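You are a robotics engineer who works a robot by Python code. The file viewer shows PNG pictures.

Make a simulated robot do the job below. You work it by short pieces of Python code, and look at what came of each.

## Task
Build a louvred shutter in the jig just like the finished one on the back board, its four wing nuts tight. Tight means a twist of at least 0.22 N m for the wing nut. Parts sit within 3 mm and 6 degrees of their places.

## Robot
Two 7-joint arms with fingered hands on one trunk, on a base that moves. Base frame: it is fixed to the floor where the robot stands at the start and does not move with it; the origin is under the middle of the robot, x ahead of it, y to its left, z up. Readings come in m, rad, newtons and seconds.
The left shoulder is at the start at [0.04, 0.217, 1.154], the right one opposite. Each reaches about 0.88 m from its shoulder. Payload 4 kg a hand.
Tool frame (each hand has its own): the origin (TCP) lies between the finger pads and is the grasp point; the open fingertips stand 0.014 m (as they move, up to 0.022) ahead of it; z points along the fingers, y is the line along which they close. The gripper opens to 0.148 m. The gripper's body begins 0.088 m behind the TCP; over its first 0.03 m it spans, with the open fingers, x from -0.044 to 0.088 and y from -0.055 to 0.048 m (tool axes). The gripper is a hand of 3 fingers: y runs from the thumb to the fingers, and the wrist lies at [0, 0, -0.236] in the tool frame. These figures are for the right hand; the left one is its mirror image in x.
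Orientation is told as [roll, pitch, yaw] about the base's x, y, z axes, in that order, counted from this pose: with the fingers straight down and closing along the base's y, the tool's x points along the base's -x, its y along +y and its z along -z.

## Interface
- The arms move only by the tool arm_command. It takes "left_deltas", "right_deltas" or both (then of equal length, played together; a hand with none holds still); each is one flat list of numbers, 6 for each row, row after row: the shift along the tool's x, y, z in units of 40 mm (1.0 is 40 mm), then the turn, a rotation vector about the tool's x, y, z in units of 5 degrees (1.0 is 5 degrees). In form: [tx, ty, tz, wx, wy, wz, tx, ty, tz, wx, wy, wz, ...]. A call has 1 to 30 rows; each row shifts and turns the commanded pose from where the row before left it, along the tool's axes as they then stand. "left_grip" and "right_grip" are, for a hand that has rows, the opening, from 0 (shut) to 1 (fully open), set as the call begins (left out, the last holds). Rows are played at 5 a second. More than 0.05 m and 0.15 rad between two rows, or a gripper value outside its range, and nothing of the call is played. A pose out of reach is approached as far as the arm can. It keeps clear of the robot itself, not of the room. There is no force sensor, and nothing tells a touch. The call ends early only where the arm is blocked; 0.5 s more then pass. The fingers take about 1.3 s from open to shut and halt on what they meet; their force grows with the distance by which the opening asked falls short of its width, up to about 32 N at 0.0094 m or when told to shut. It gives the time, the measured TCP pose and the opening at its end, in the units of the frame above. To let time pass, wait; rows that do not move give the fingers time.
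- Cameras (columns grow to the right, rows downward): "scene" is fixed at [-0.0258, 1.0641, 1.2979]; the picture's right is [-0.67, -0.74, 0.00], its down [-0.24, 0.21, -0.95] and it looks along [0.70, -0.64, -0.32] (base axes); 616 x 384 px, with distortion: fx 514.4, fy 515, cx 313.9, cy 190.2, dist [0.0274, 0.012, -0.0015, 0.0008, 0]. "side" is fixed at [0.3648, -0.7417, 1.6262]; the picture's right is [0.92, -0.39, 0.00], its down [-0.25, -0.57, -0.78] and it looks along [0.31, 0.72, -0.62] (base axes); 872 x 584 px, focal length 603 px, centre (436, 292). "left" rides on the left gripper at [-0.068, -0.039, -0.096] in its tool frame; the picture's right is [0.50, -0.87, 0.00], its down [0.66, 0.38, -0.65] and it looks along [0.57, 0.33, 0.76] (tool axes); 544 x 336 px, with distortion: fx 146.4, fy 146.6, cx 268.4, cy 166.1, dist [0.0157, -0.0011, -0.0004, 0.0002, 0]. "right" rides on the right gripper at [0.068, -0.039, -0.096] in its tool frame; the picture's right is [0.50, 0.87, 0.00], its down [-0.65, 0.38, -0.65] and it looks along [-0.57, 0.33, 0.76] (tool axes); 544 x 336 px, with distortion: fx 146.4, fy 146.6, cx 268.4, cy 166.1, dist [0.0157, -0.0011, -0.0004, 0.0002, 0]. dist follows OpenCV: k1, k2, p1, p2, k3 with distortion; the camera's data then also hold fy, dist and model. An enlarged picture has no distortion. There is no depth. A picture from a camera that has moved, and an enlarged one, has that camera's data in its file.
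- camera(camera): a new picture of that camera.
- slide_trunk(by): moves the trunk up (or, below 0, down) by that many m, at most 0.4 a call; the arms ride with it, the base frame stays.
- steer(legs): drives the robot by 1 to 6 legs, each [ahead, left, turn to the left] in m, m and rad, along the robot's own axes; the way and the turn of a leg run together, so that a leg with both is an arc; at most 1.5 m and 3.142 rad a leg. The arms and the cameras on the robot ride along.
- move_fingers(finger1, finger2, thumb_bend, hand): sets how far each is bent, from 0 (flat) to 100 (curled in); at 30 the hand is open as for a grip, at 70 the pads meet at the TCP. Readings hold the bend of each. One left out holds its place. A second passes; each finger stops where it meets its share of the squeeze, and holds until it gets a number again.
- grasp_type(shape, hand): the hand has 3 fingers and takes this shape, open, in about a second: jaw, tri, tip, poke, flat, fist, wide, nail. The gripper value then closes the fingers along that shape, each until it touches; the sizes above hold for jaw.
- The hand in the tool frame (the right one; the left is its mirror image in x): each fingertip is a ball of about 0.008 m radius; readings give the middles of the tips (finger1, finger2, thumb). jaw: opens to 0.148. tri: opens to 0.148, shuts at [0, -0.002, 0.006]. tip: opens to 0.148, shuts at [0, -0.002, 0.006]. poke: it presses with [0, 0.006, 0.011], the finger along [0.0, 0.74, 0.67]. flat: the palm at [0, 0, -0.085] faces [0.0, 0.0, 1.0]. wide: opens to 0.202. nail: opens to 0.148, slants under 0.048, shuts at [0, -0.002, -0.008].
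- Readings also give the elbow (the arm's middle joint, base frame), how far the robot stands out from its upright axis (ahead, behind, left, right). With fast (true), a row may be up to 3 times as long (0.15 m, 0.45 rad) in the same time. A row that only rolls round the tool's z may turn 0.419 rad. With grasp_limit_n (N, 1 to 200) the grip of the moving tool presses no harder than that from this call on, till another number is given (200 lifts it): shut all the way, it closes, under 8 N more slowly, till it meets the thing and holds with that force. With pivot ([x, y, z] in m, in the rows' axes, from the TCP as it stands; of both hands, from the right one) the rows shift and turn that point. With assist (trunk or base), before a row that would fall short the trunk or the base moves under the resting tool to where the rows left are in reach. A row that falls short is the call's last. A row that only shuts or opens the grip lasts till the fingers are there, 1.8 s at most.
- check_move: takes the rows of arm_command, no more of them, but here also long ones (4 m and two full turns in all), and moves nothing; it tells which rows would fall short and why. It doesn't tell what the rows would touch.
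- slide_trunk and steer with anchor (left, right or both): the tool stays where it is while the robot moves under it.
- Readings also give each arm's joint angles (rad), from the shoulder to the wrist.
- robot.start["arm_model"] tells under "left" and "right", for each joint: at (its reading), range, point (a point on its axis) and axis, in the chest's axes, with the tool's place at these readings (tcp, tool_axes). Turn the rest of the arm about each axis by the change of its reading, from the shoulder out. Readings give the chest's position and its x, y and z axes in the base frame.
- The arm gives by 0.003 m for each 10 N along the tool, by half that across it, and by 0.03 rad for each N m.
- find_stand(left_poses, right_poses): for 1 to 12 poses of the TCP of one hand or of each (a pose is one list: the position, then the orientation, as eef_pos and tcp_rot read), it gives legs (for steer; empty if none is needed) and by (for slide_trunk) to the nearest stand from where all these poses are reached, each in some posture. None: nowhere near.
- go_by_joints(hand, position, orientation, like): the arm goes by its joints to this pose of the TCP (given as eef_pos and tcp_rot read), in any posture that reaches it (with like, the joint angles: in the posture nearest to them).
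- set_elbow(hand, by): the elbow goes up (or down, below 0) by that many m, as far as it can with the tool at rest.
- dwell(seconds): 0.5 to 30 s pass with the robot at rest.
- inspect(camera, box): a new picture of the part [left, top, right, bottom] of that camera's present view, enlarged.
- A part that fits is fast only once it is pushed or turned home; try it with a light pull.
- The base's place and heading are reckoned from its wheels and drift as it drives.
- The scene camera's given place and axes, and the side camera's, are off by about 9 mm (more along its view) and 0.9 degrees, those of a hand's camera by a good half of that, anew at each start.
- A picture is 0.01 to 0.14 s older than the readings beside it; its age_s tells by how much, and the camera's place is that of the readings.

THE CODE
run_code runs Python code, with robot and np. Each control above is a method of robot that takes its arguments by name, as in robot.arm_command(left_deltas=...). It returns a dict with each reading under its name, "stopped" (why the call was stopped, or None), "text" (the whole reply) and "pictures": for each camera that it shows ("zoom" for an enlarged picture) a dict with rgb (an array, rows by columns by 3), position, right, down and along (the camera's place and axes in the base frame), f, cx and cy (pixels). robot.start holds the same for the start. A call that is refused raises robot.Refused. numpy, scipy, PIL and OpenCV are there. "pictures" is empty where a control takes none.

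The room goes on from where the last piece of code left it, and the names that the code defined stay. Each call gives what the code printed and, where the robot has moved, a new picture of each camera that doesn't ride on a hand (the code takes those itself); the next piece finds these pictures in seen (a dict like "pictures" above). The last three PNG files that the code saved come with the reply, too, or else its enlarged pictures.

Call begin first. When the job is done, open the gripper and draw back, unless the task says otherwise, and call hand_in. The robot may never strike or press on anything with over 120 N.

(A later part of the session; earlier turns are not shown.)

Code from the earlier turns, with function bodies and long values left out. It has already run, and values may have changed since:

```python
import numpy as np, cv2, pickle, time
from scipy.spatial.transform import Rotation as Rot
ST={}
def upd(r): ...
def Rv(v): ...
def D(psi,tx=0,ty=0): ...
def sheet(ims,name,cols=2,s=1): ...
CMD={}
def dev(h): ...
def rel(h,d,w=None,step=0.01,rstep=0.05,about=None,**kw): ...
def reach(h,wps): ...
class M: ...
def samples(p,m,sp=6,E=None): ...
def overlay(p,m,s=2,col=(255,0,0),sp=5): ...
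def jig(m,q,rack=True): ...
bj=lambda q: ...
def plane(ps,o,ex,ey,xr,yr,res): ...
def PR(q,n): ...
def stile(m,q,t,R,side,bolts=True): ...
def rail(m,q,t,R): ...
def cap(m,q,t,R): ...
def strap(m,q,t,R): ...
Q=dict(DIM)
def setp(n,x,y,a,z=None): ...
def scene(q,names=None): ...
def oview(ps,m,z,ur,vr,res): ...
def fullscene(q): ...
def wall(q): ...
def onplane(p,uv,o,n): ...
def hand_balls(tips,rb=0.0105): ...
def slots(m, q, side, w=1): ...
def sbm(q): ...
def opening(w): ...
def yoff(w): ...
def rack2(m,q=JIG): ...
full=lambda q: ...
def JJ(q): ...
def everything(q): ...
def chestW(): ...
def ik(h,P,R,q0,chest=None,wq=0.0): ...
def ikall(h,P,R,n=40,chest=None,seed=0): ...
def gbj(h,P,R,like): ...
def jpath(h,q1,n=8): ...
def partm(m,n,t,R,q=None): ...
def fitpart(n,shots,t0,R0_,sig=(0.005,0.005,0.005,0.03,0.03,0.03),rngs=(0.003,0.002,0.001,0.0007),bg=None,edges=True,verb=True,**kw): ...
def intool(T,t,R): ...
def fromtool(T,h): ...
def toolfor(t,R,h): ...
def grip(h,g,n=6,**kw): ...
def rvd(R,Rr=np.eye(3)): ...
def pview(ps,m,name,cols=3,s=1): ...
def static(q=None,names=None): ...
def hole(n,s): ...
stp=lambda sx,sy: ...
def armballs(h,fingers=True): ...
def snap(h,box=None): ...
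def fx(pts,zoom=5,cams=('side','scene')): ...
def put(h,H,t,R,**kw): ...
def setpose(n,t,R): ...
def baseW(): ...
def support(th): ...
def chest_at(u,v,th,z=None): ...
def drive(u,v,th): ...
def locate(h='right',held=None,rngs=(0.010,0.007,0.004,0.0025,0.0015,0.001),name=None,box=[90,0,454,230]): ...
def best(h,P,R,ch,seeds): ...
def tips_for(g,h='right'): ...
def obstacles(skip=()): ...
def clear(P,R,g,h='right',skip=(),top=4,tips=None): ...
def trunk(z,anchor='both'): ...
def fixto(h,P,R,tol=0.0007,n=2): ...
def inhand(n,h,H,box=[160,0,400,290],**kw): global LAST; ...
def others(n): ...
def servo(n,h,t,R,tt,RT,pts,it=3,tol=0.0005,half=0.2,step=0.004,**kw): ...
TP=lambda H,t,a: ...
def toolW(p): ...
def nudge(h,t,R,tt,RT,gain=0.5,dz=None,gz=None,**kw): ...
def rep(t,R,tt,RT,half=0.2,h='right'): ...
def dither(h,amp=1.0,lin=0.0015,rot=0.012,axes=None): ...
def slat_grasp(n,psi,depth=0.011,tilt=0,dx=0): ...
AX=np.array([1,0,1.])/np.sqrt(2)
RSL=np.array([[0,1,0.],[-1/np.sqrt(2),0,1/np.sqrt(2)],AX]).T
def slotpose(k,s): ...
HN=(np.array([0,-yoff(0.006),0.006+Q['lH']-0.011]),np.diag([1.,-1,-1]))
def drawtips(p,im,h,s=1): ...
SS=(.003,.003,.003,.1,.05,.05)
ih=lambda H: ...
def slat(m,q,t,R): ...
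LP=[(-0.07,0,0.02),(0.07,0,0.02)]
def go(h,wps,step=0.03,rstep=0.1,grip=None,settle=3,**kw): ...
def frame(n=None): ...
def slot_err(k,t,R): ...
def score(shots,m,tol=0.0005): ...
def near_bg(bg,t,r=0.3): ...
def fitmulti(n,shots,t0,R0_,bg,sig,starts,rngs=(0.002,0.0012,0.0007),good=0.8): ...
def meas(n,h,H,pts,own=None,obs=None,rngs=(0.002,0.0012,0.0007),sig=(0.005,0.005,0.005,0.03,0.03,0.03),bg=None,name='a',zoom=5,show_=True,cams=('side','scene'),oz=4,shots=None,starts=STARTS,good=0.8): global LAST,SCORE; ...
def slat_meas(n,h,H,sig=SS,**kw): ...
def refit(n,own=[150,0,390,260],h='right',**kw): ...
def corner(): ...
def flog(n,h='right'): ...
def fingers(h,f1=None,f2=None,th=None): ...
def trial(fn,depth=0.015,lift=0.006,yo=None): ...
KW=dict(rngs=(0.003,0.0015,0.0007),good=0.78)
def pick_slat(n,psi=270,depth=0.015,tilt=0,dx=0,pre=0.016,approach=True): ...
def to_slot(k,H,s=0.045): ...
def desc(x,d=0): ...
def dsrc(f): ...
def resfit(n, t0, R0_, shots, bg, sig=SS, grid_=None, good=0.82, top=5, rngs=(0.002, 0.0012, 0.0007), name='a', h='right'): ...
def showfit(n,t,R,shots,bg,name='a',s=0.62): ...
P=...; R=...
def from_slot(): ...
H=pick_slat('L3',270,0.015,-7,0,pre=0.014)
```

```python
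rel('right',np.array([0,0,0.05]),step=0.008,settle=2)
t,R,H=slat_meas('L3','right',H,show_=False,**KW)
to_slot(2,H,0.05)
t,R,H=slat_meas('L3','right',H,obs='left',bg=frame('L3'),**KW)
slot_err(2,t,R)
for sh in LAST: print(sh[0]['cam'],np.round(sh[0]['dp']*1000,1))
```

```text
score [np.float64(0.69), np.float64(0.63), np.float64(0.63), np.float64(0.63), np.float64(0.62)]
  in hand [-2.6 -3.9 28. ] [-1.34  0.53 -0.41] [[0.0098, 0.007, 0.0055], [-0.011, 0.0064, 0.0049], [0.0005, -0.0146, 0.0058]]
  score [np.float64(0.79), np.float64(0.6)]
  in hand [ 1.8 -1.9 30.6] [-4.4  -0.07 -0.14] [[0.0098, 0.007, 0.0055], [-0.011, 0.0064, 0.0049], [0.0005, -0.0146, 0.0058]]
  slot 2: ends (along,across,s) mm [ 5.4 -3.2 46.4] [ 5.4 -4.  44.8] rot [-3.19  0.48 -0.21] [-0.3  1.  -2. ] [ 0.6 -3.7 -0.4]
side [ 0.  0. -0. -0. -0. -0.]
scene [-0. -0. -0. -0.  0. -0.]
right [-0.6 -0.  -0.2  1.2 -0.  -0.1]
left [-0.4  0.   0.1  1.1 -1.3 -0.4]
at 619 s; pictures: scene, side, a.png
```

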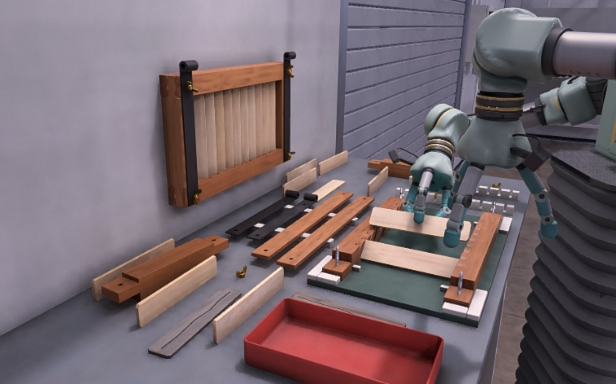

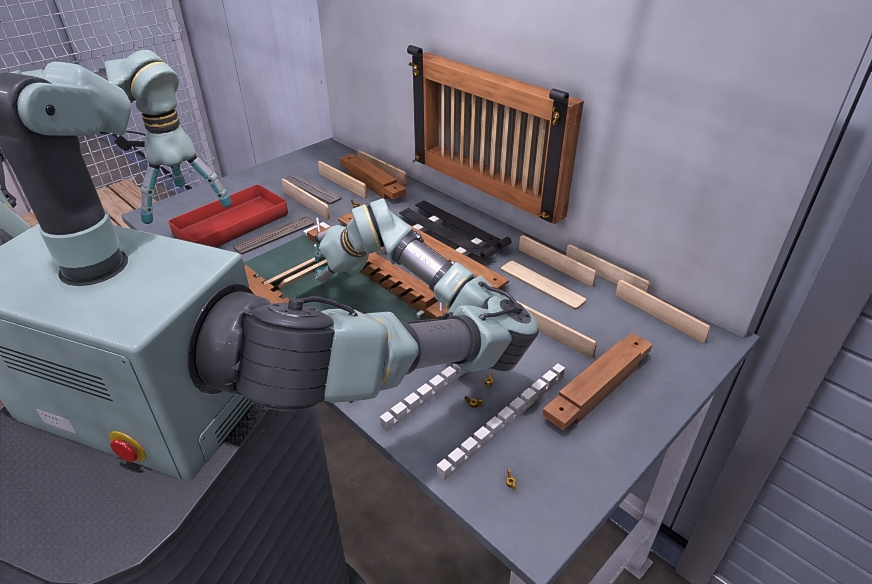

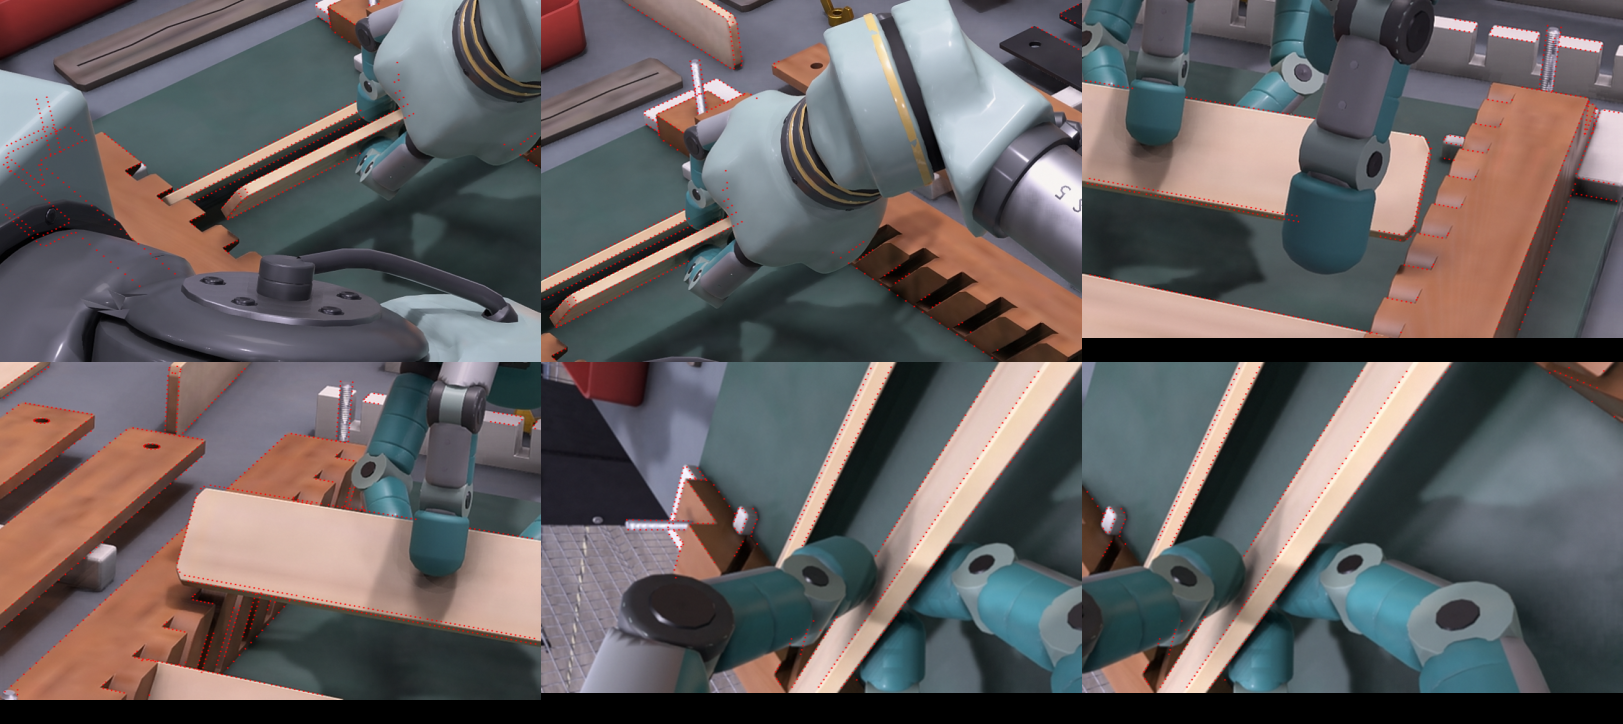

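```python
def refine(n,t,R,bg,good=0.85,shots=None,sig=SS):
    shots=shots or LAST
    offs=[(0,0,0,0,0,0),(0,0.0015,0,0.04,0,0),(0,-0.0015,0,-0.04,0,0),(0,0.002,-0.001,0.06,0,0),(0,0,-0.002,0,0,0),(0,0,0.002,0,0,0),(0.003,0,0,0,0,0),(-0.003,0,0,0,0,0),(0,0.001,0,0,0,0),(0,-0.001,0,0,0,0),(0,0,0,0,0.02,0),(0,0,0,0,-0.02,0),(0,0,0,0,0,0.015),(0,0,0,0,0,-0.015)]
    best=None
    for rnd in range(2):
        tb,Rb=(t,R) if best is None else (best[1],best[2])
        b0=None if best is None else best[0]
        for g in offs:
            r=fitmulti(n,shots,tb+Rb@np.array(g[:3]),Rb@Rv(np.array(g[3:],float)),bg,sig,[(0,0,0,0,0,0)],(0.0015,0.001,0.0007),0.99)[0]
            if best is None or r[0]>best[0]: best=r
            if best[0]>=good: break
        if best[0]>=good or (b0 is not None and best[0]<b0+0.01): break
    print('  refined',round(best[0],3))
    return best
def showfit(n,t,R,bg,shots=None,name='a'):
    shots=shots or LAST
    m=M(); m.E=list(bg.E); m.B=list(bg.B); partm(m,n,t,R)
    mp=M(); mp.B=list(bg.B); partm(mp,n,t,R)
    ps=[p for sh in shots for p in sh]
    cnt=[]
    for p in ps:
        s=samples(p,mp); cnt.append(0 if s is None else len(s['uv']))
    idx=sorted(np.argsort(cnt)[::-1][:6])
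    sheet([cv2.resize(overlay(ps[i],m,s=872/ps[i]['rgb'].shape[1]),None,fx=0.62,fy=0.62,interpolation=cv2.INTER_AREA) for i in idx],name,cols=3)
def smeas(n,H,k=None,obs='left',good=0.85,show=True,h='right'):
    global SCORE
    bg=frame(n)
    t,R,H=slat_meas(n,h,H,obs=obs,bg=bg,show_=False,rngs=(0.003,0.0015,0.0007),good=good,starts=[(0,0,0,0,0,0)])
    if SCORE<good:
        SCORE,t,R=refine(n,t,R,bg,good)
        H=intool(toolW([s for s in LAST if s[0]['cam']==h][0][0]),t,R)
        print('  in hand',np.round(H[0]*1000,1),rvd(H[1],np.diag([1.,-1,-1])))
    if k is not None: slot_err(k,t,R)
    if show: showfit(n,t,R,bg)
    return t,R,H
t,R,H=smeas('L3',H,2)
```

```text
score [np.float64(0.86)]
  in hand [ 1.5 -1.7 31.4] [-4.3  -0.48 -0.04] [[0.0098, 0.007, 0.0055], [-0.011, 0.0064, 0.0049], [0.0005, -0.0146, 0.0058]]
  slot 2: ends (along,across,s) mm [ 5.2 -3.2 46.4] [ 5.2 -4.3 43.4] rot [-3.12  0.92 -0.3 ] [-0.3  1.  -2. ] [ 0.6 -3.7 -0.4]
at 619 s; pictures: a.png
```

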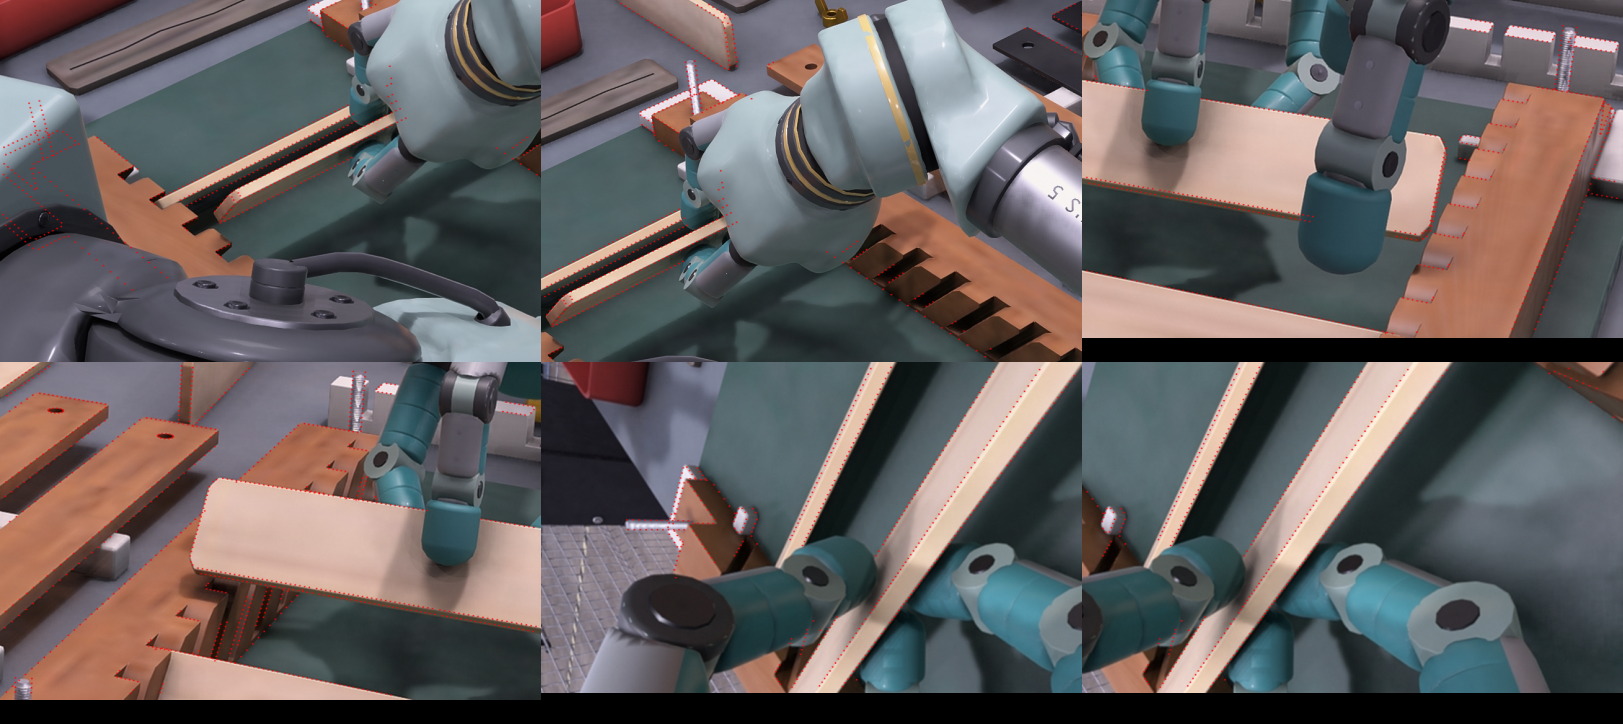

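```python
def serr(k,t,R):
    t0,R0=slotpose(k,0)
    e=[R0.T@(t+R@np.array([x,0,0])-t0) for x in (-0.095,0.095)]
    return np.array(e), np.degrees(Rot.from_matrix(R0.T@R).as_rotvec())
def align(n,k,H,t,R,obs='left'):
    for it in range(5):
        e,w=serr(k,t,R)
        big=np.abs(e[:,:2]).max()>0.0025 or np.abs(w).max()>1.2
        if np.abs(e[:,1]).max()<0.0011 and abs(e[0,0])<0.0009 and abs(e[0,2]-e[1,2])<0.003 and abs(w[0])<1.5: break
        nudge('right',t,R,*slotpose(k,0.040 if big else 0.036),gain=0.9 if big else 0.7)
        t,R,H=smeas(n,H,k,obs,show=False)
        if SCORE<0.8: showfit(n,t,R,frame(n)); raise Exception('poor fit')
    else: raise Exception('not aligned')
    e,w=serr(k,t,R); m=e.mean(0)
    rel('right',-RSL@np.array([m[0],m[1],0])*0.7-AX*0.002,step=0.003,settle=0)
    rel('right',-AX*(m[2]-0.002-0.024),step=0.003,settle=3)
    t,R,H=smeas(n,H,k,obs)
    return t,R,H
def seat(n,k,H,t,R,obs='left'):
    e,w=serr(k,t,R); m=e.mean(0)
    assert np.abs(e[:,1]).max()<0.0016 and abs(m[0])<0.0013 and SCORE>0.78,(e,SCORE)
    rel('right',-RSL@np.array([m[0],m[1],0])*0.8-AX*0.001,step=0.003,settle=0)
    rel('right',-AX*(m[2]-0.001-0.008),step=0.003,settle=3)
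    H0=H
    t,R,H=smeas(n,H,k,obs,show=False,good=0.82)
    e,w=serr(k,t,R); m=e.mean(0)
    if not(abs(m[2]-0.008)<0.003 and abs(e[0,2]-e[1,2])<0.004 and np.abs(e[:,1]).max()<0.0015):
        showfit(n,t,R,frame(n)); raise Exception('did not enter cleanly')
    rel('right',-RSL@np.array([0,m[1],0])*0.6-AX*(m[2]+0.015),step=0.004,settle=0)
    rel('right',-AX*0.0055,step=0.002,settle=3)
    return H
def release(n,k,obs='left'):
    grip('right',opening(0.015),n=5)
    rel('right',AX*0.03,step=0.008,settle=0)
    rel('right',AX*0.02+np.array([0,0,0.04]),step=0.015,settle=2)
    t,R=meas(n,None,slotpose(k,-0.0185),LP,obs=obs,bg=frame(n),sig=(0.001,0.0001,0.001,0.01,0.01,0.01),starts=[(0,0,0,0,0,0),(0.002,0,0.002,0,0,0)],zoom=6,good=0.7)
    slot_err(k,t,R)
    setpose(n,*slotpose(k,-0.0185))
t,R,H=align('L3',2,H,t,R)
```

```text
score [np.float64(0.88)]
  in hand [ 1.5 -1.6 31.7] [-4.43 -0.68 -0.  ] [[0.0098, 0.007, 0.0055], [-0.011, 0.0064, 0.0049], [0.0005, -0.0146, 0.0058]]
  slot 2: ends (along,across,s) mm [ 0.8  0.1 40.3] [ 0.8  0.3 40. ] rot [-0.55  0.11  0.04] [ 0.1  1.2 -0.9] [ 3.1 -5.8 -1.7]
  score [np.float64(0.88)]
  in hand [ 1.4 -1.6 31.6] [-4.48 -0.66  0.01] [[0.0098, 0.007, 0.0055], [-0.011, 0.0064, 0.0049], [0.0005, -0.0146, 0.0058]]
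  slot 2: ends (along,across,s) mm [ 0.3 -1.  40.1] [ 0.3 -0.9 40. ] rot [-0.03  0.04  0.04] [ 0.2  1.3 -2.4] [ 4.5  0.4 -0.1]
  score [np.float64(0.89)]
  in hand [ 1.4 -1.6 31.6] [-4.5  -0.64 -0.01] [[0.0098, 0.007, 0.0055], [-0.011, 0.0064, 0.0049], [0.0005, -0.0146, 0.0058]]
  slot 2: ends (along,across,s) mm [ 0.   0.4 40. ] [ 0.   0.6 40. ] rot [-0.04  0.01  0.05] [-0.7  1.6 -1.9] [ 3.5 -3.1 -0.2]
  score [np.float64(0.88)]
  in hand [ 1.5 -1.6 31.7] [-4.5  -0.72  0.02] [[0.0098, 0.007, 0.0055], [-0.011, 0.0064, 0.0049], [0.0005, -0.0146, 0.0058]]
  slot 2: ends (along,across,s) mm [-0.2 -0.5 40.1] [-0.2 -0.3 40. ] rot [-0.01  0.03  0.07] [-1.3  1.4 -2.2] [ 4.  -3.6  0.4]
  score [np.float64(0.87)]
  in hand [ 1.5 -1.6 31.6] [-4.5  -0.7   0.01] [[0.0098, 0.007, 0.0055], [-0.011, 0.0064, 0.0049], [0.0005, -0.0146, 0.0058]]
  slot 2: ends (along,across,s) mm [-0.2 -0.5 40.2] [-0.2 -0.4 40.1] rot [-0.03  0.02  0.04] [-1.   1.2 -2.4] [ 4.5 -3.9  1.5]
Traceback (most recent call last):
  File "code113", line 39, in <module>
    t,R,H=align('L3',2,H,t,R)
          ~~~~~^^^^^^^^^^^^^^
  File "code113", line 13, in align
    else: raise Exception('not aligned')
          ^^^^^^^^^^^^^^^^^^^^^^^^^^^^^^
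Exception: not aligned
at 624 s; pictures: scene, side, 1559_zoom.png, 1561_zoom.png, 1562_zoom.png
```

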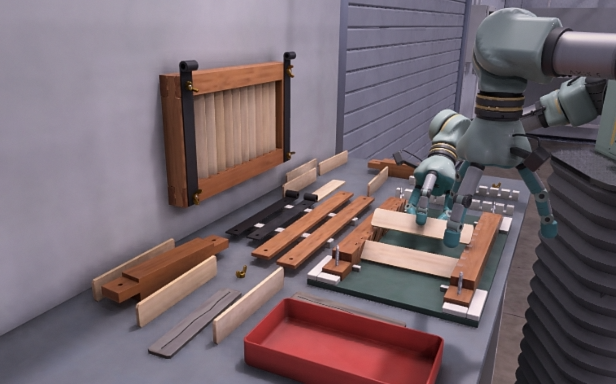

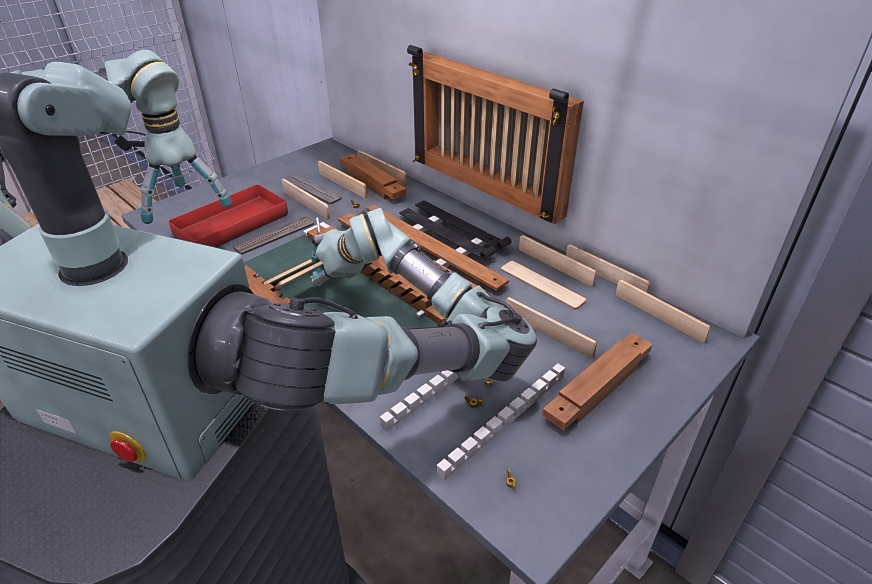

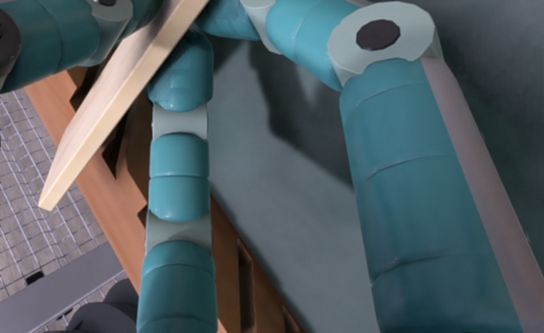

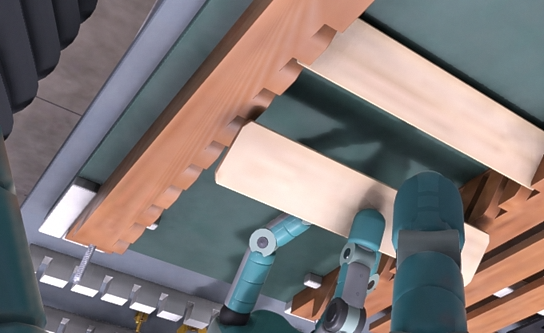

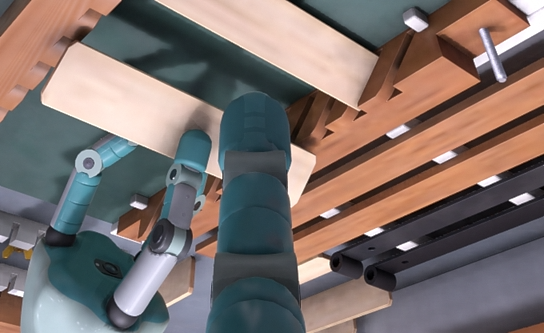

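```python
def serr(k,t,R):
    t0,R0=slotpose(k,0)
    e=[R0.T@(t+R@np.array([x,0,0])-t0)-np.array([x,0,0]) for x in (-0.095,0.095)]
    return np.array(e), np.degrees(Rot.from_matrix(R0.T@R).as_rotvec())
print([ (k,v) for k,v in ST.items() if 'elbow' in k])
t,R,H=smeas('L3',H,2,show=False)
t,R,H=align('L3',2,H,t,R)
```

```text
[('left_elbow', [0.036, 0.4033, 1.2626]), ('right_elbow', [0.7136, -0.1649, 1.0005])]
  score [np.float64(0.88)]
  in hand [ 1.5 -1.6 31.7] [-4.51 -0.73  0.02] [[0.0098, 0.007, 0.0055], [-0.011, 0.0064, 0.0049], [0.0005, -0.0146, 0.0058]]
  slot 2: ends (along,across,s) mm [-0.2 -0.5 40.2] [-0.2 -0.3 40.1] rot [-0.02  0.02  0.06] [-1.   1.2 -2.4] [ 4.5 -3.9  1.5]
  score [np.float64(0.84)]
  in hand [ 1.4 -1.7 31.2] [-4.57 -0.57 -0.01] [[0.0098, 0.007, 0.0055], [-0.011, 0.0064, 0.0049], [0.0005, -0.0146, 0.0058]]
  refined 0.874
  in hand [ 1.4 -1.7 31.3] [-4.56 -0.6   0.  ]
  slot 2: ends (along,across,s) mm [ 0.   0.3 23.8] [ 0.   0.3 24. ] rot [-0.09 -0.04  0.01] [ 0.2  0.8 -1. ] [ 4.5 -3.9  1.5]
at 627 s; pictures: scene, side, a.png
```

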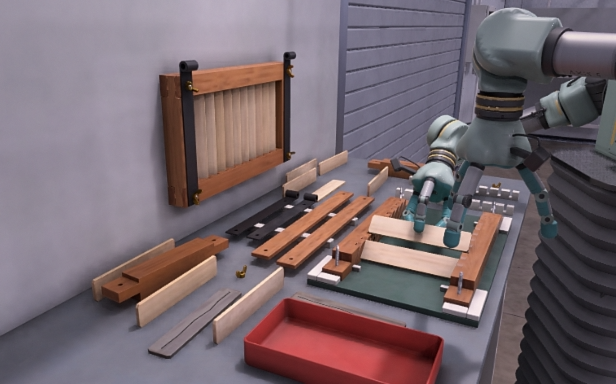

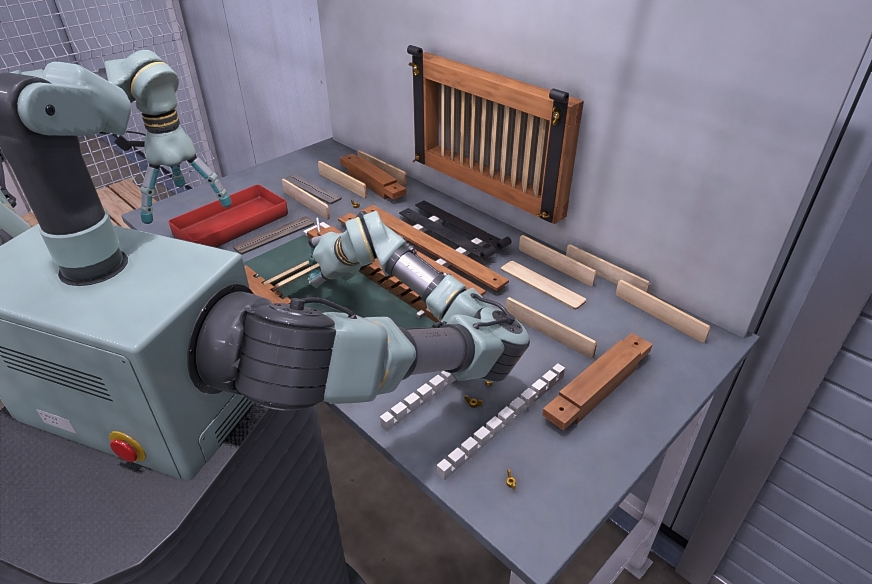

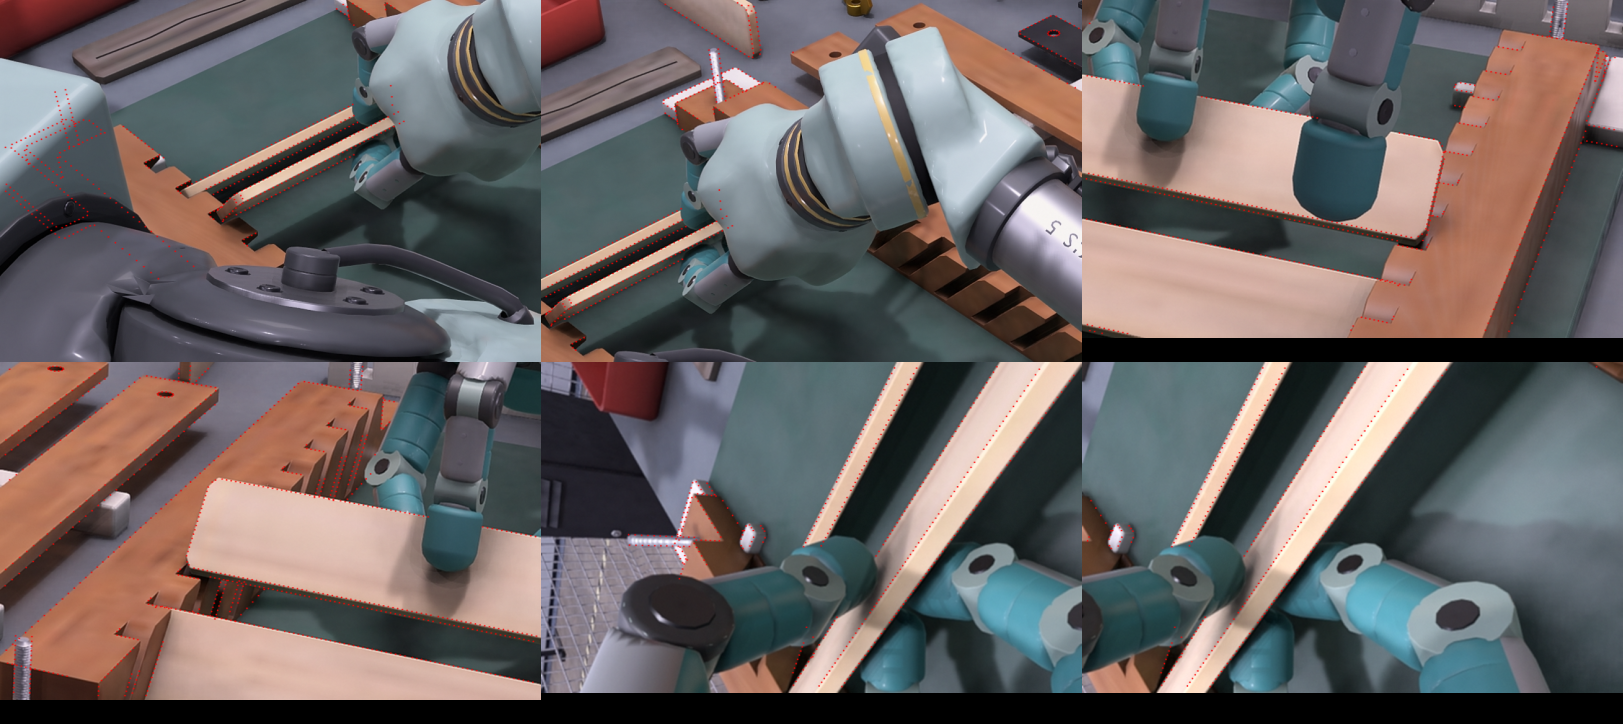

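```python
def armlow(h='right'):
    b=np.array(armballs(h,fingers=False)); i=np.argsort(b[:,2]-b[:,3])
    return b
b=armlow(); print(np.round(b,3)); print(ST['right_joints'] if 'right_joints' in ST else [k for k in ST])
```

```text
[[0.38  0.285 1.168 0.062]
 [0.383 0.314 1.153 0.062]
 [0.385 0.343 1.137 0.062]
 [0.388 0.373 1.121 0.062]
 [0.391 0.402 1.105 0.062]
 [0.394 0.431 1.089 0.062]
 [0.396 0.46  1.073 0.062]
 [0.399 0.489 1.057 0.062]
 [0.402 0.518 1.042 0.062]
 [0.404 0.548 1.026 0.062]
 [0.407 0.577 1.01  0.062]
 [0.41  0.606 0.994 0.062]
 [0.41  0.606 0.994 0.058]
 [0.385 0.605 1.001 0.058]
 [0.361 0.603 1.008 0.058]
 [0.337 0.602 1.015 0.058]
 [0.312 0.6   1.022 0.058]
 [0.288 0.599 1.029 0.058]
 [0.263 0.598 1.036 0.058]
 [0.239 0.596 1.044 0.058]
 [0.215 0.595 1.051 0.058]
 [0.19  0.594 1.058 0.058]
 [0.166 0.592 1.065 0.058]
 [0.142 0.591 1.072 0.058]
 [0.41  0.606 0.994 0.078]
 [0.113 0.595 1.047 0.042]
 [0.09  0.596 1.028 0.042]
 [0.071 0.596 1.011 0.042]]
['stopped', 'clock', 'left_eef_pos', 'left_tcp_rot', 'left_opening', 'left_shape', 'left_bend', 'left_fingertips', 'left_joint angles', 'left_elbow', 'right_eef_pos', 'right_tcp_rot', 'right_opening', 'right_shape', 'right_bend', 'right_fingertips', 'right_joint angles', 'right_elbow', 'trunk travel left (down, up)', 'robot x, y, heading', 'stands out', 'chest position', 'chest axes', 'arm_model', "right joints allow a turn about the tool's z of", "left joints allow a turn about the tool's z of", 'left hand out of reach, approached as far as the arm can']
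at 627 s; pictures: none, as the robot has not moved
```

```python
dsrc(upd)
rel('right',AX*0.018,step=0.005,settle=1)
r=robot.set_elbow(hand='right',by=0.07); upd(r); print(r['stopped'],ST['right_elbow'],dev('right'),np.round(ST['right_joint angles'],2))
t,R,H=smeas('L3',H,2,show=False)
t,R,H=align('L3',2,H,t,R); print(ST['right_elbow'])
```

```text
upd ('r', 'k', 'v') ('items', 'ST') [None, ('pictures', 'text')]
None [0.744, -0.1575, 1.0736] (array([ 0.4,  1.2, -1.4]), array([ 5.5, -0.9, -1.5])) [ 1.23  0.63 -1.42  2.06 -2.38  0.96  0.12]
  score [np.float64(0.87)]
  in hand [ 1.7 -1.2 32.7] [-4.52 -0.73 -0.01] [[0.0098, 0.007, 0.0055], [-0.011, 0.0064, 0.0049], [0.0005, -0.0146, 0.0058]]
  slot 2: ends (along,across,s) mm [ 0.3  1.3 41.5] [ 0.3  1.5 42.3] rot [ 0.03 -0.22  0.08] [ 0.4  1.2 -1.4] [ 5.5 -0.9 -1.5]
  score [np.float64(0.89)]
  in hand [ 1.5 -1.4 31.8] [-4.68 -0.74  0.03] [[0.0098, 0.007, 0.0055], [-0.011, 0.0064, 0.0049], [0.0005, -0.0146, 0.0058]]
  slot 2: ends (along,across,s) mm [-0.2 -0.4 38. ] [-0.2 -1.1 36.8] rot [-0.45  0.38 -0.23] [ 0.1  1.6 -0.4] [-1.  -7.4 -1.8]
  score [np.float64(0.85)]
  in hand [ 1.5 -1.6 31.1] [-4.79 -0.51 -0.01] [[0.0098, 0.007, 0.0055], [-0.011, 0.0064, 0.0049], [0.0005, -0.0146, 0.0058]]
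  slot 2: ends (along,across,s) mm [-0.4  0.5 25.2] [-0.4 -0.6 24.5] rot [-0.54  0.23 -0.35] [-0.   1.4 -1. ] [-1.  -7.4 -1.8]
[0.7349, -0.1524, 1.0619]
at 632 s; pictures: scene, side, a.png
```

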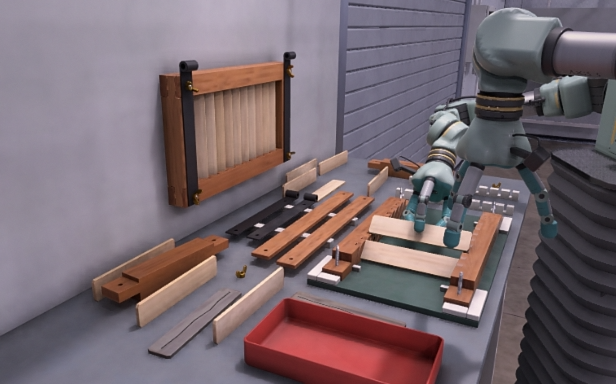

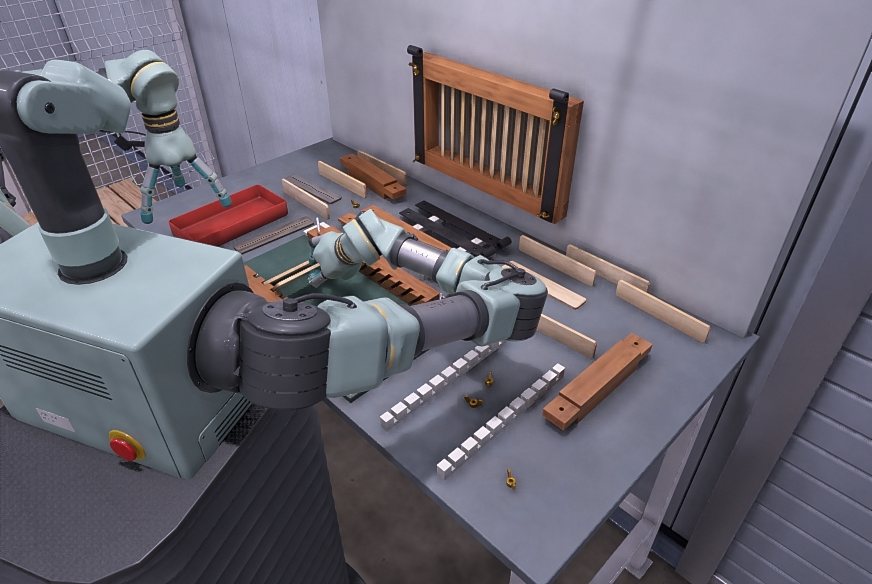

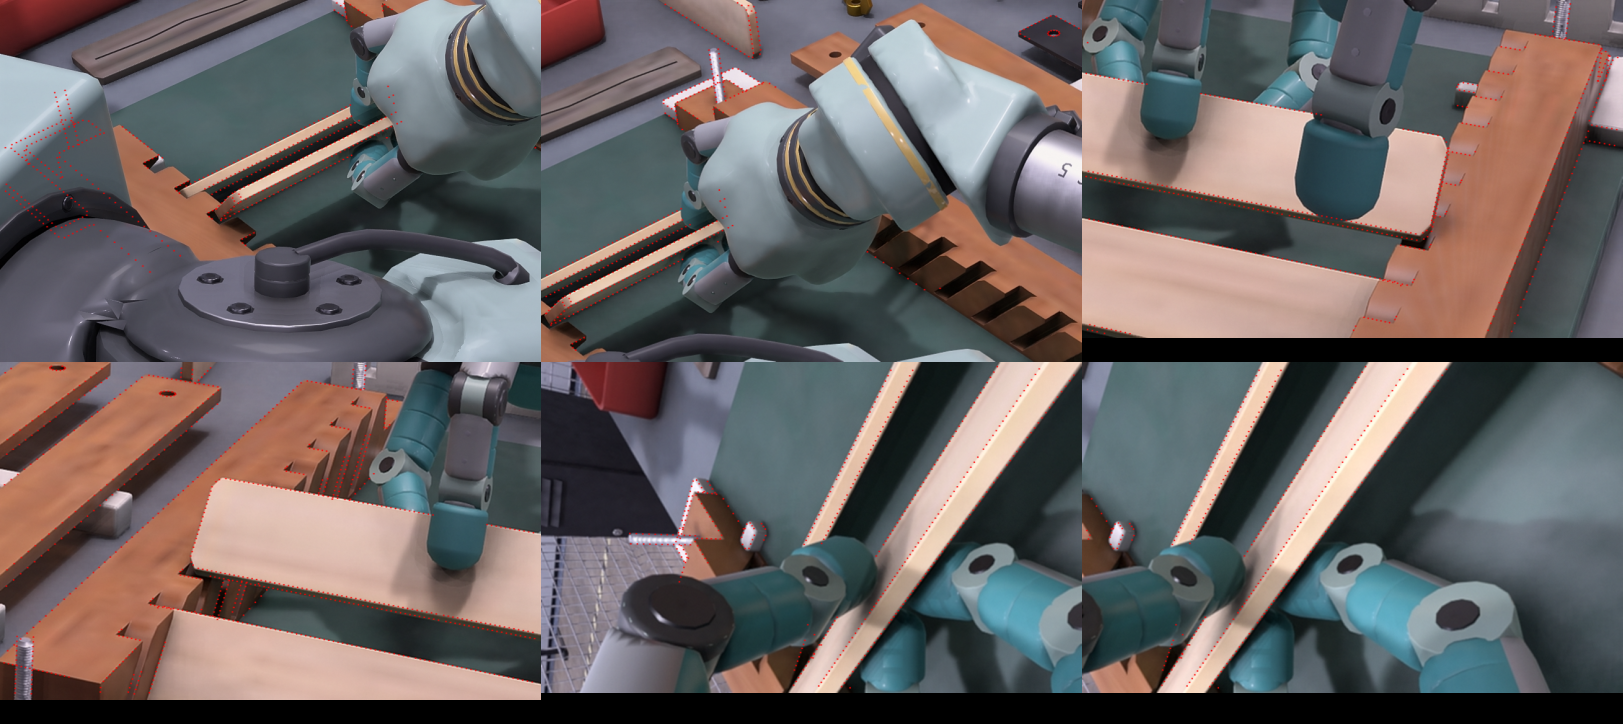

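```python
H=seat('L3',2,H,t,R); print(dev('right'))
release('L3',2)
```

```text
score [np.float64(0.89)]
  in hand [ 1.4 -1.5 31.4] [-4.93 -0.49 -0.19] [[0.0098, 0.007, 0.0055], [-0.011, 0.0064, 0.0049], [0.0005, -0.0146, 0.0058]]
  slot 2: ends (along,across,s) mm [0.3 0.6 8.3] [0.3 0.3 7.9] rot [-0.74  0.13 -0.07] [ 0.2  1.1 -1.5] [-1.  -7.4 -1.8]
(array([ 2.5,  1.1, -1.4]), array([-1. , -7.4, -1.8]))
grip 0.0241 [[0.0184, 0.0096, 0.0052], [-0.0176, 0.0103, 0.0059], [0.0, -0.0194, 0.006]] [ 2.2  1.  -1.4] [-1.  -7.4 -1.8]
  score [np.float64(0.87)]
  slot 2: ends (along,across,s) mm [ -0.    0.2 -18.4] [ -0.    0.4 -18.5] rot [1.   0.04 0.06] [ 1.7  2.  -1.2] [ 1.  -7.5 -1.8]
at 642 s; pictures: scene, side, a.png
```

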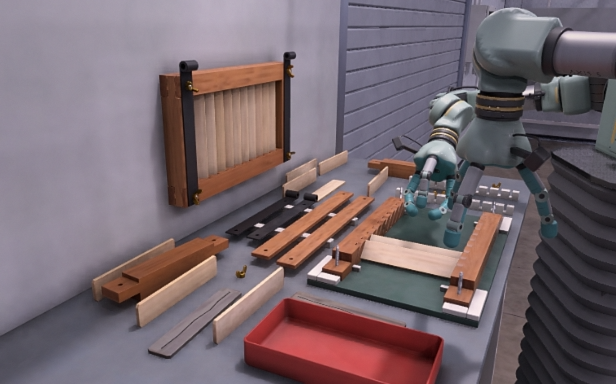

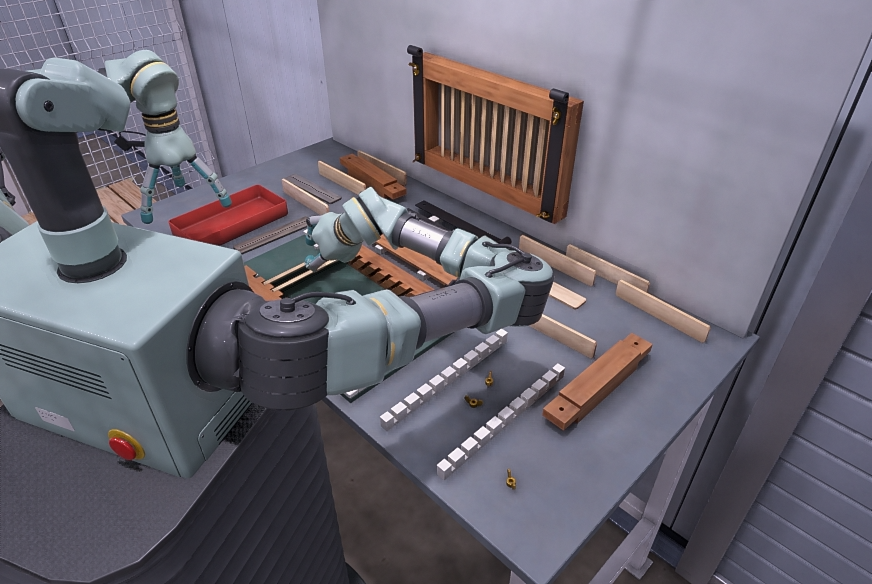

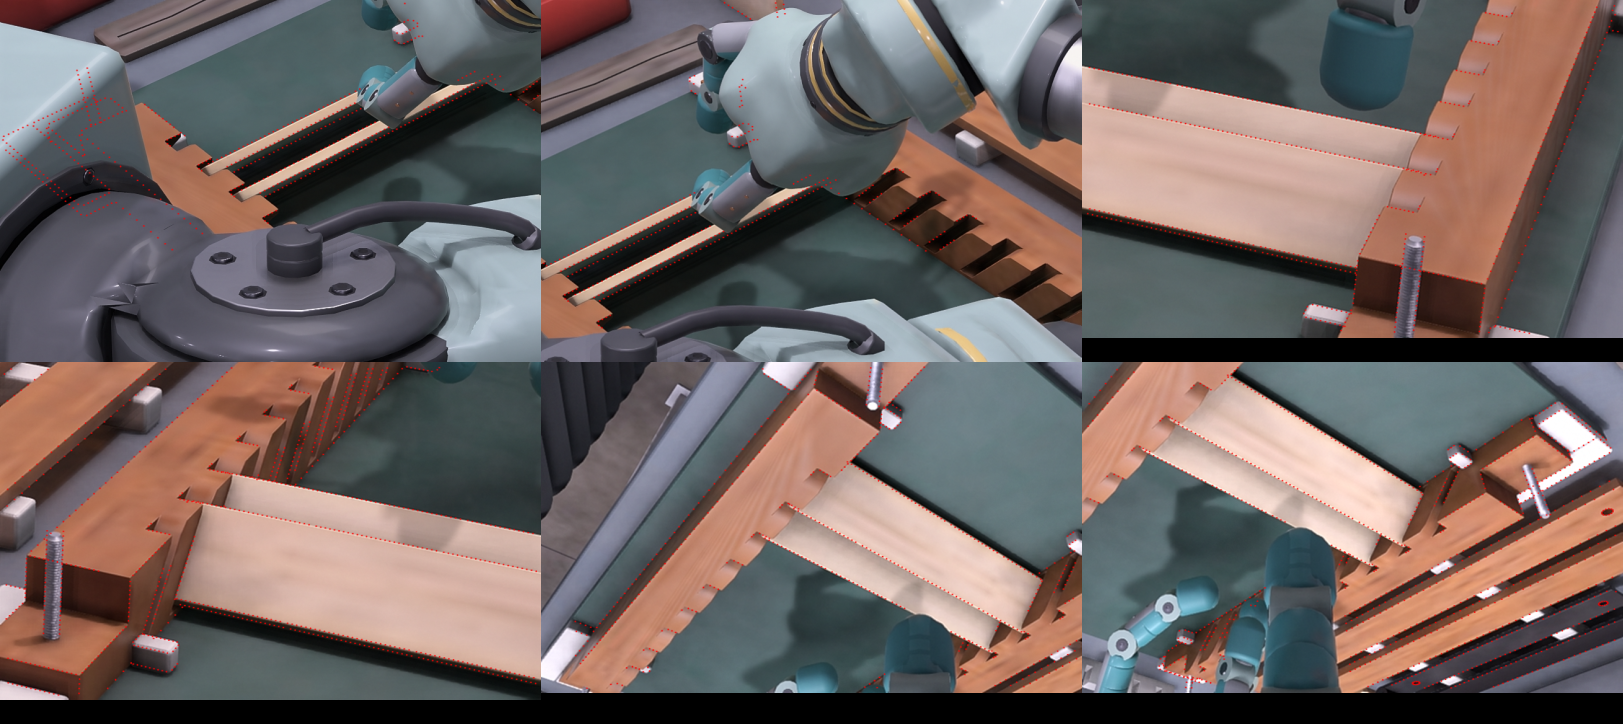

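```python
def elbow_up(h='right',zmin=1.06):
    z=ST[h+'_elbow'][2]
    if z<zmin:
        r=robot.set_elbow(hand=h,by=zmin+0.02-z); upd(r); print('elbow',z,'->',ST[h+'_elbow'][2])
HT=(np.array([0,-0.0022,0.032]),Rv(np.array([-0.055,0,0]))@HN[1])
def carry(n,k,H,lift=True):
    if lift: rel('right',np.array([0,0,0.05]),step=0.008,settle=0)
    Hc=(np.array([H[0][0],-0.0022,np.clip(H[0][2],0.030,0.036)]),HT[1])
    to_slot(k,Hc,0.052)
    elbow_up()
    return smeas(n,Hc,k)
from_slot()
H=pick_slat('L2',270,0.015,0,0,pre=0.016)
```

```text
score [np.float64(0.62), np.float64(0.6), np.float64(0.58), np.float64(0.49), np.float64(0.31)]
L2 [0.3754 0.8249 0.8515] [-0.09  0.06  3.61]
clear [('bench', 15.5), ('jig', 62.3), ('L4', 63.7), ('R1', 70.0)]
fixto [-0.9  0.9  1.1] [-0.9 -1.1  0.2]
fixto [-0.8  0.4 -0.3] [ 0.1 -1.   0.2]
grip 0.0126 [[0.0085, 0.0046, 0.0029], [-0.0089, 0.0054, 0.0055], [-0.0002, -0.0132, 0.0047]] [1.4 0.8 0.9] [1.9 2.1 2.9]
  score [np.float64(0.6), np.float64(0.6), np.float64(0.6), np.float64(0.6), np.float64(0.59)]
  in hand [-3.4 -2.8 31.4] [-2.44  0.29  0.12] [[0.0084, 0.0051, 0.0037], [-0.0093, 0.0061, 0.0048], [-0.0002, -0.0132, 0.0047]]
  z 0.8554741835594638 score 0.6039485498856808
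at 657 s; pictures: scene, side, a.png
```

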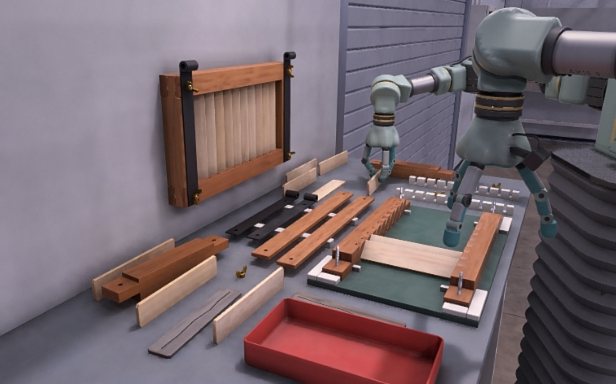

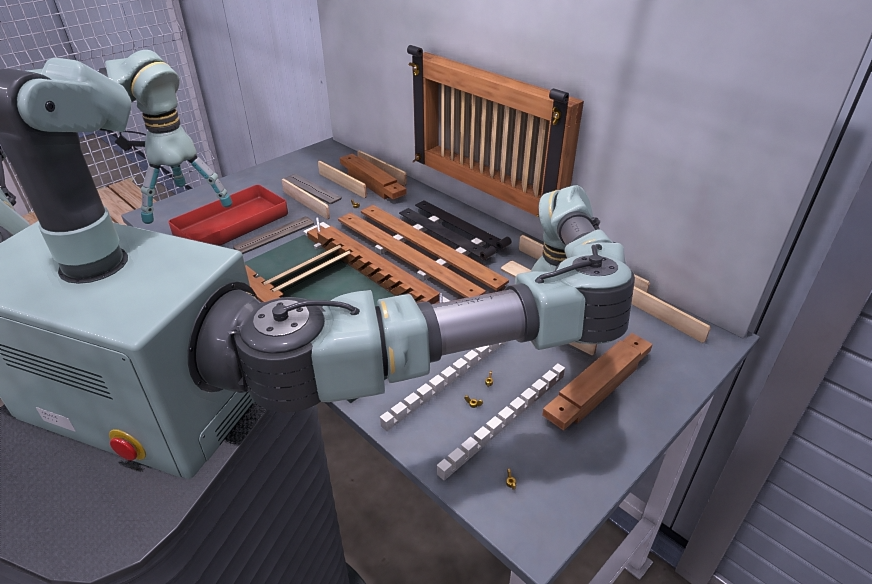

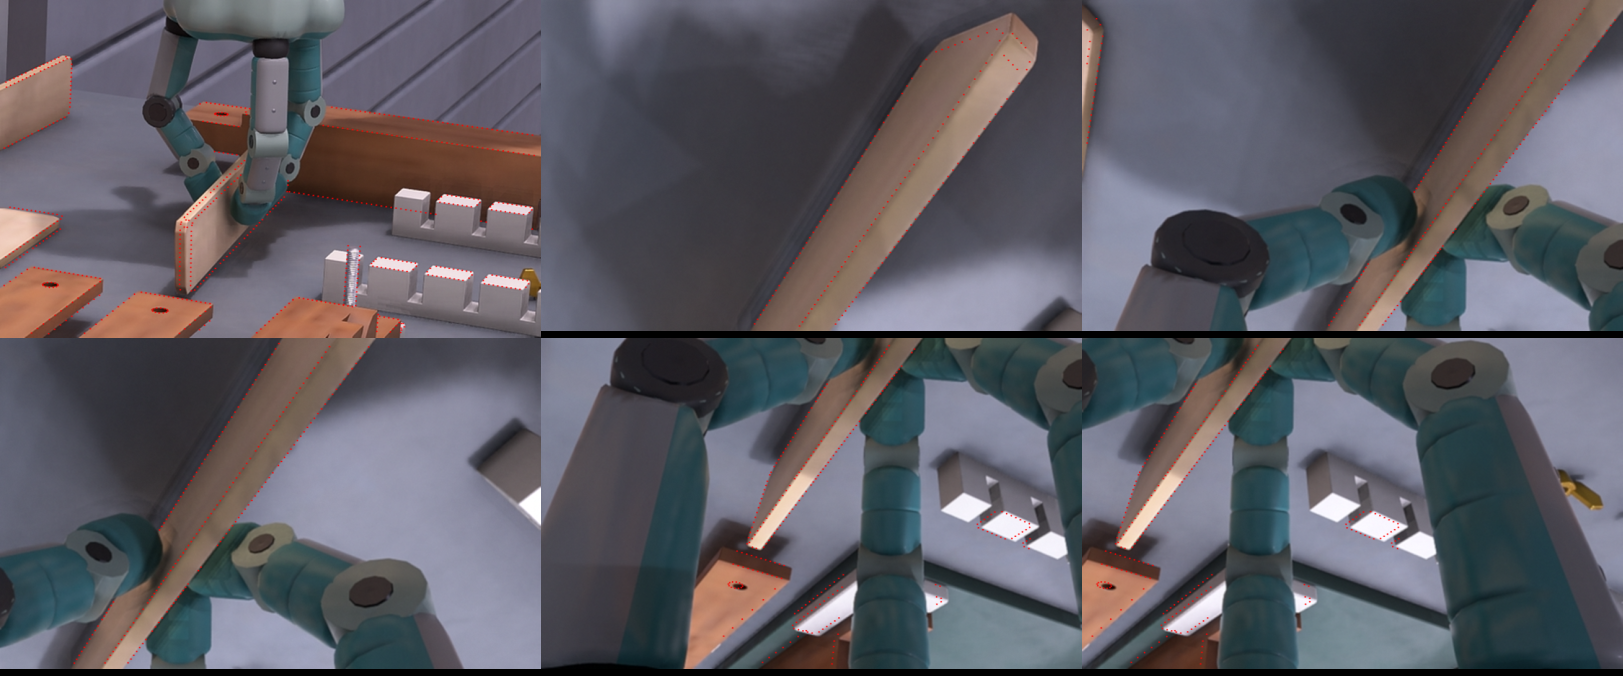

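```python
refit0=refit
def refit(n,**kw): return refit0(n,cams=(),**kw)
t,R,H=carry('L2',3,H)
if SCORE>0.8: t,R,H=align('L2',3,H,t,R)
print(ST['right_elbow'])
```

```text
score [np.float64(0.83)]
  in hand [-2.4 -1.6 32.5] [-3.69  1.45  0.01] [[0.0105, 0.0065, 0.0054], [-0.0098, 0.0073, 0.0054], [0.0005, -0.0141, 0.006]]
  refined 0.841
  in hand [-2.4 -1.6 32.4] [-3.75  1.62 -0.04]
  slot 3: ends (along,across,s) mm [ 3.4 -1.4 48.1] [ 3.3 -0.3 54.2] rot [-0.65 -1.82  0.35] [ 0.9  1.4 -1.1] [3.  1.6 2.2]
  score [np.float64(0.87)]
  in hand [-1.8 -1.8 31.9] [-3.82  1.64 -0.02] [[0.0105, 0.0065, 0.0054], [-0.0098, 0.0073, 0.0054], [0.0005, -0.0141, 0.006]]
  slot 3: ends (along,across,s) mm [ 1.5 -0.6 40.7] [ 1.5 -0.6 41.4] rot [-0.33 -0.21 -0.01] [ 1.8  0.5 -1.2] [ 3.  -4.7  2.8]
  score [np.float64(0.88)]
  in hand [-1.8 -1.7 31.9] [-3.84  1.62 -0.01] [[0.0105, 0.0065, 0.0054], [-0.0098, 0.0073, 0.0054], [0.0005, -0.0141, 0.006]]
  slot 3: ends (along,across,s) mm [-0.3 -0.3 37.5] [-0.3 -0.9 37.5] rot [ 0.02  0.01 -0.18] [ 0.8  1.7 -0.9] [0.6 0.2 0.8]
  score [np.float64(0.89)]
  in hand [-1.8 -1.8 31.8] [-3.78  1.69 -0.12] [[0.0105, 0.0065, 0.0054], [-0.0098, 0.0073, 0.0054], [0.0005, -0.0141, 0.006]]
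  slot 3: ends (along,across,s) mm [-0.1 -0.3 24.1] [-0.1 -0.6 24.4] rot [ 0.07 -0.07 -0.1 ] [-0.1  2.3 -0.3] [0.6 0.2 0.8]
[0.747, -0.179, 1.0726]
at 674 s; pictures: scene, side, a.png
```

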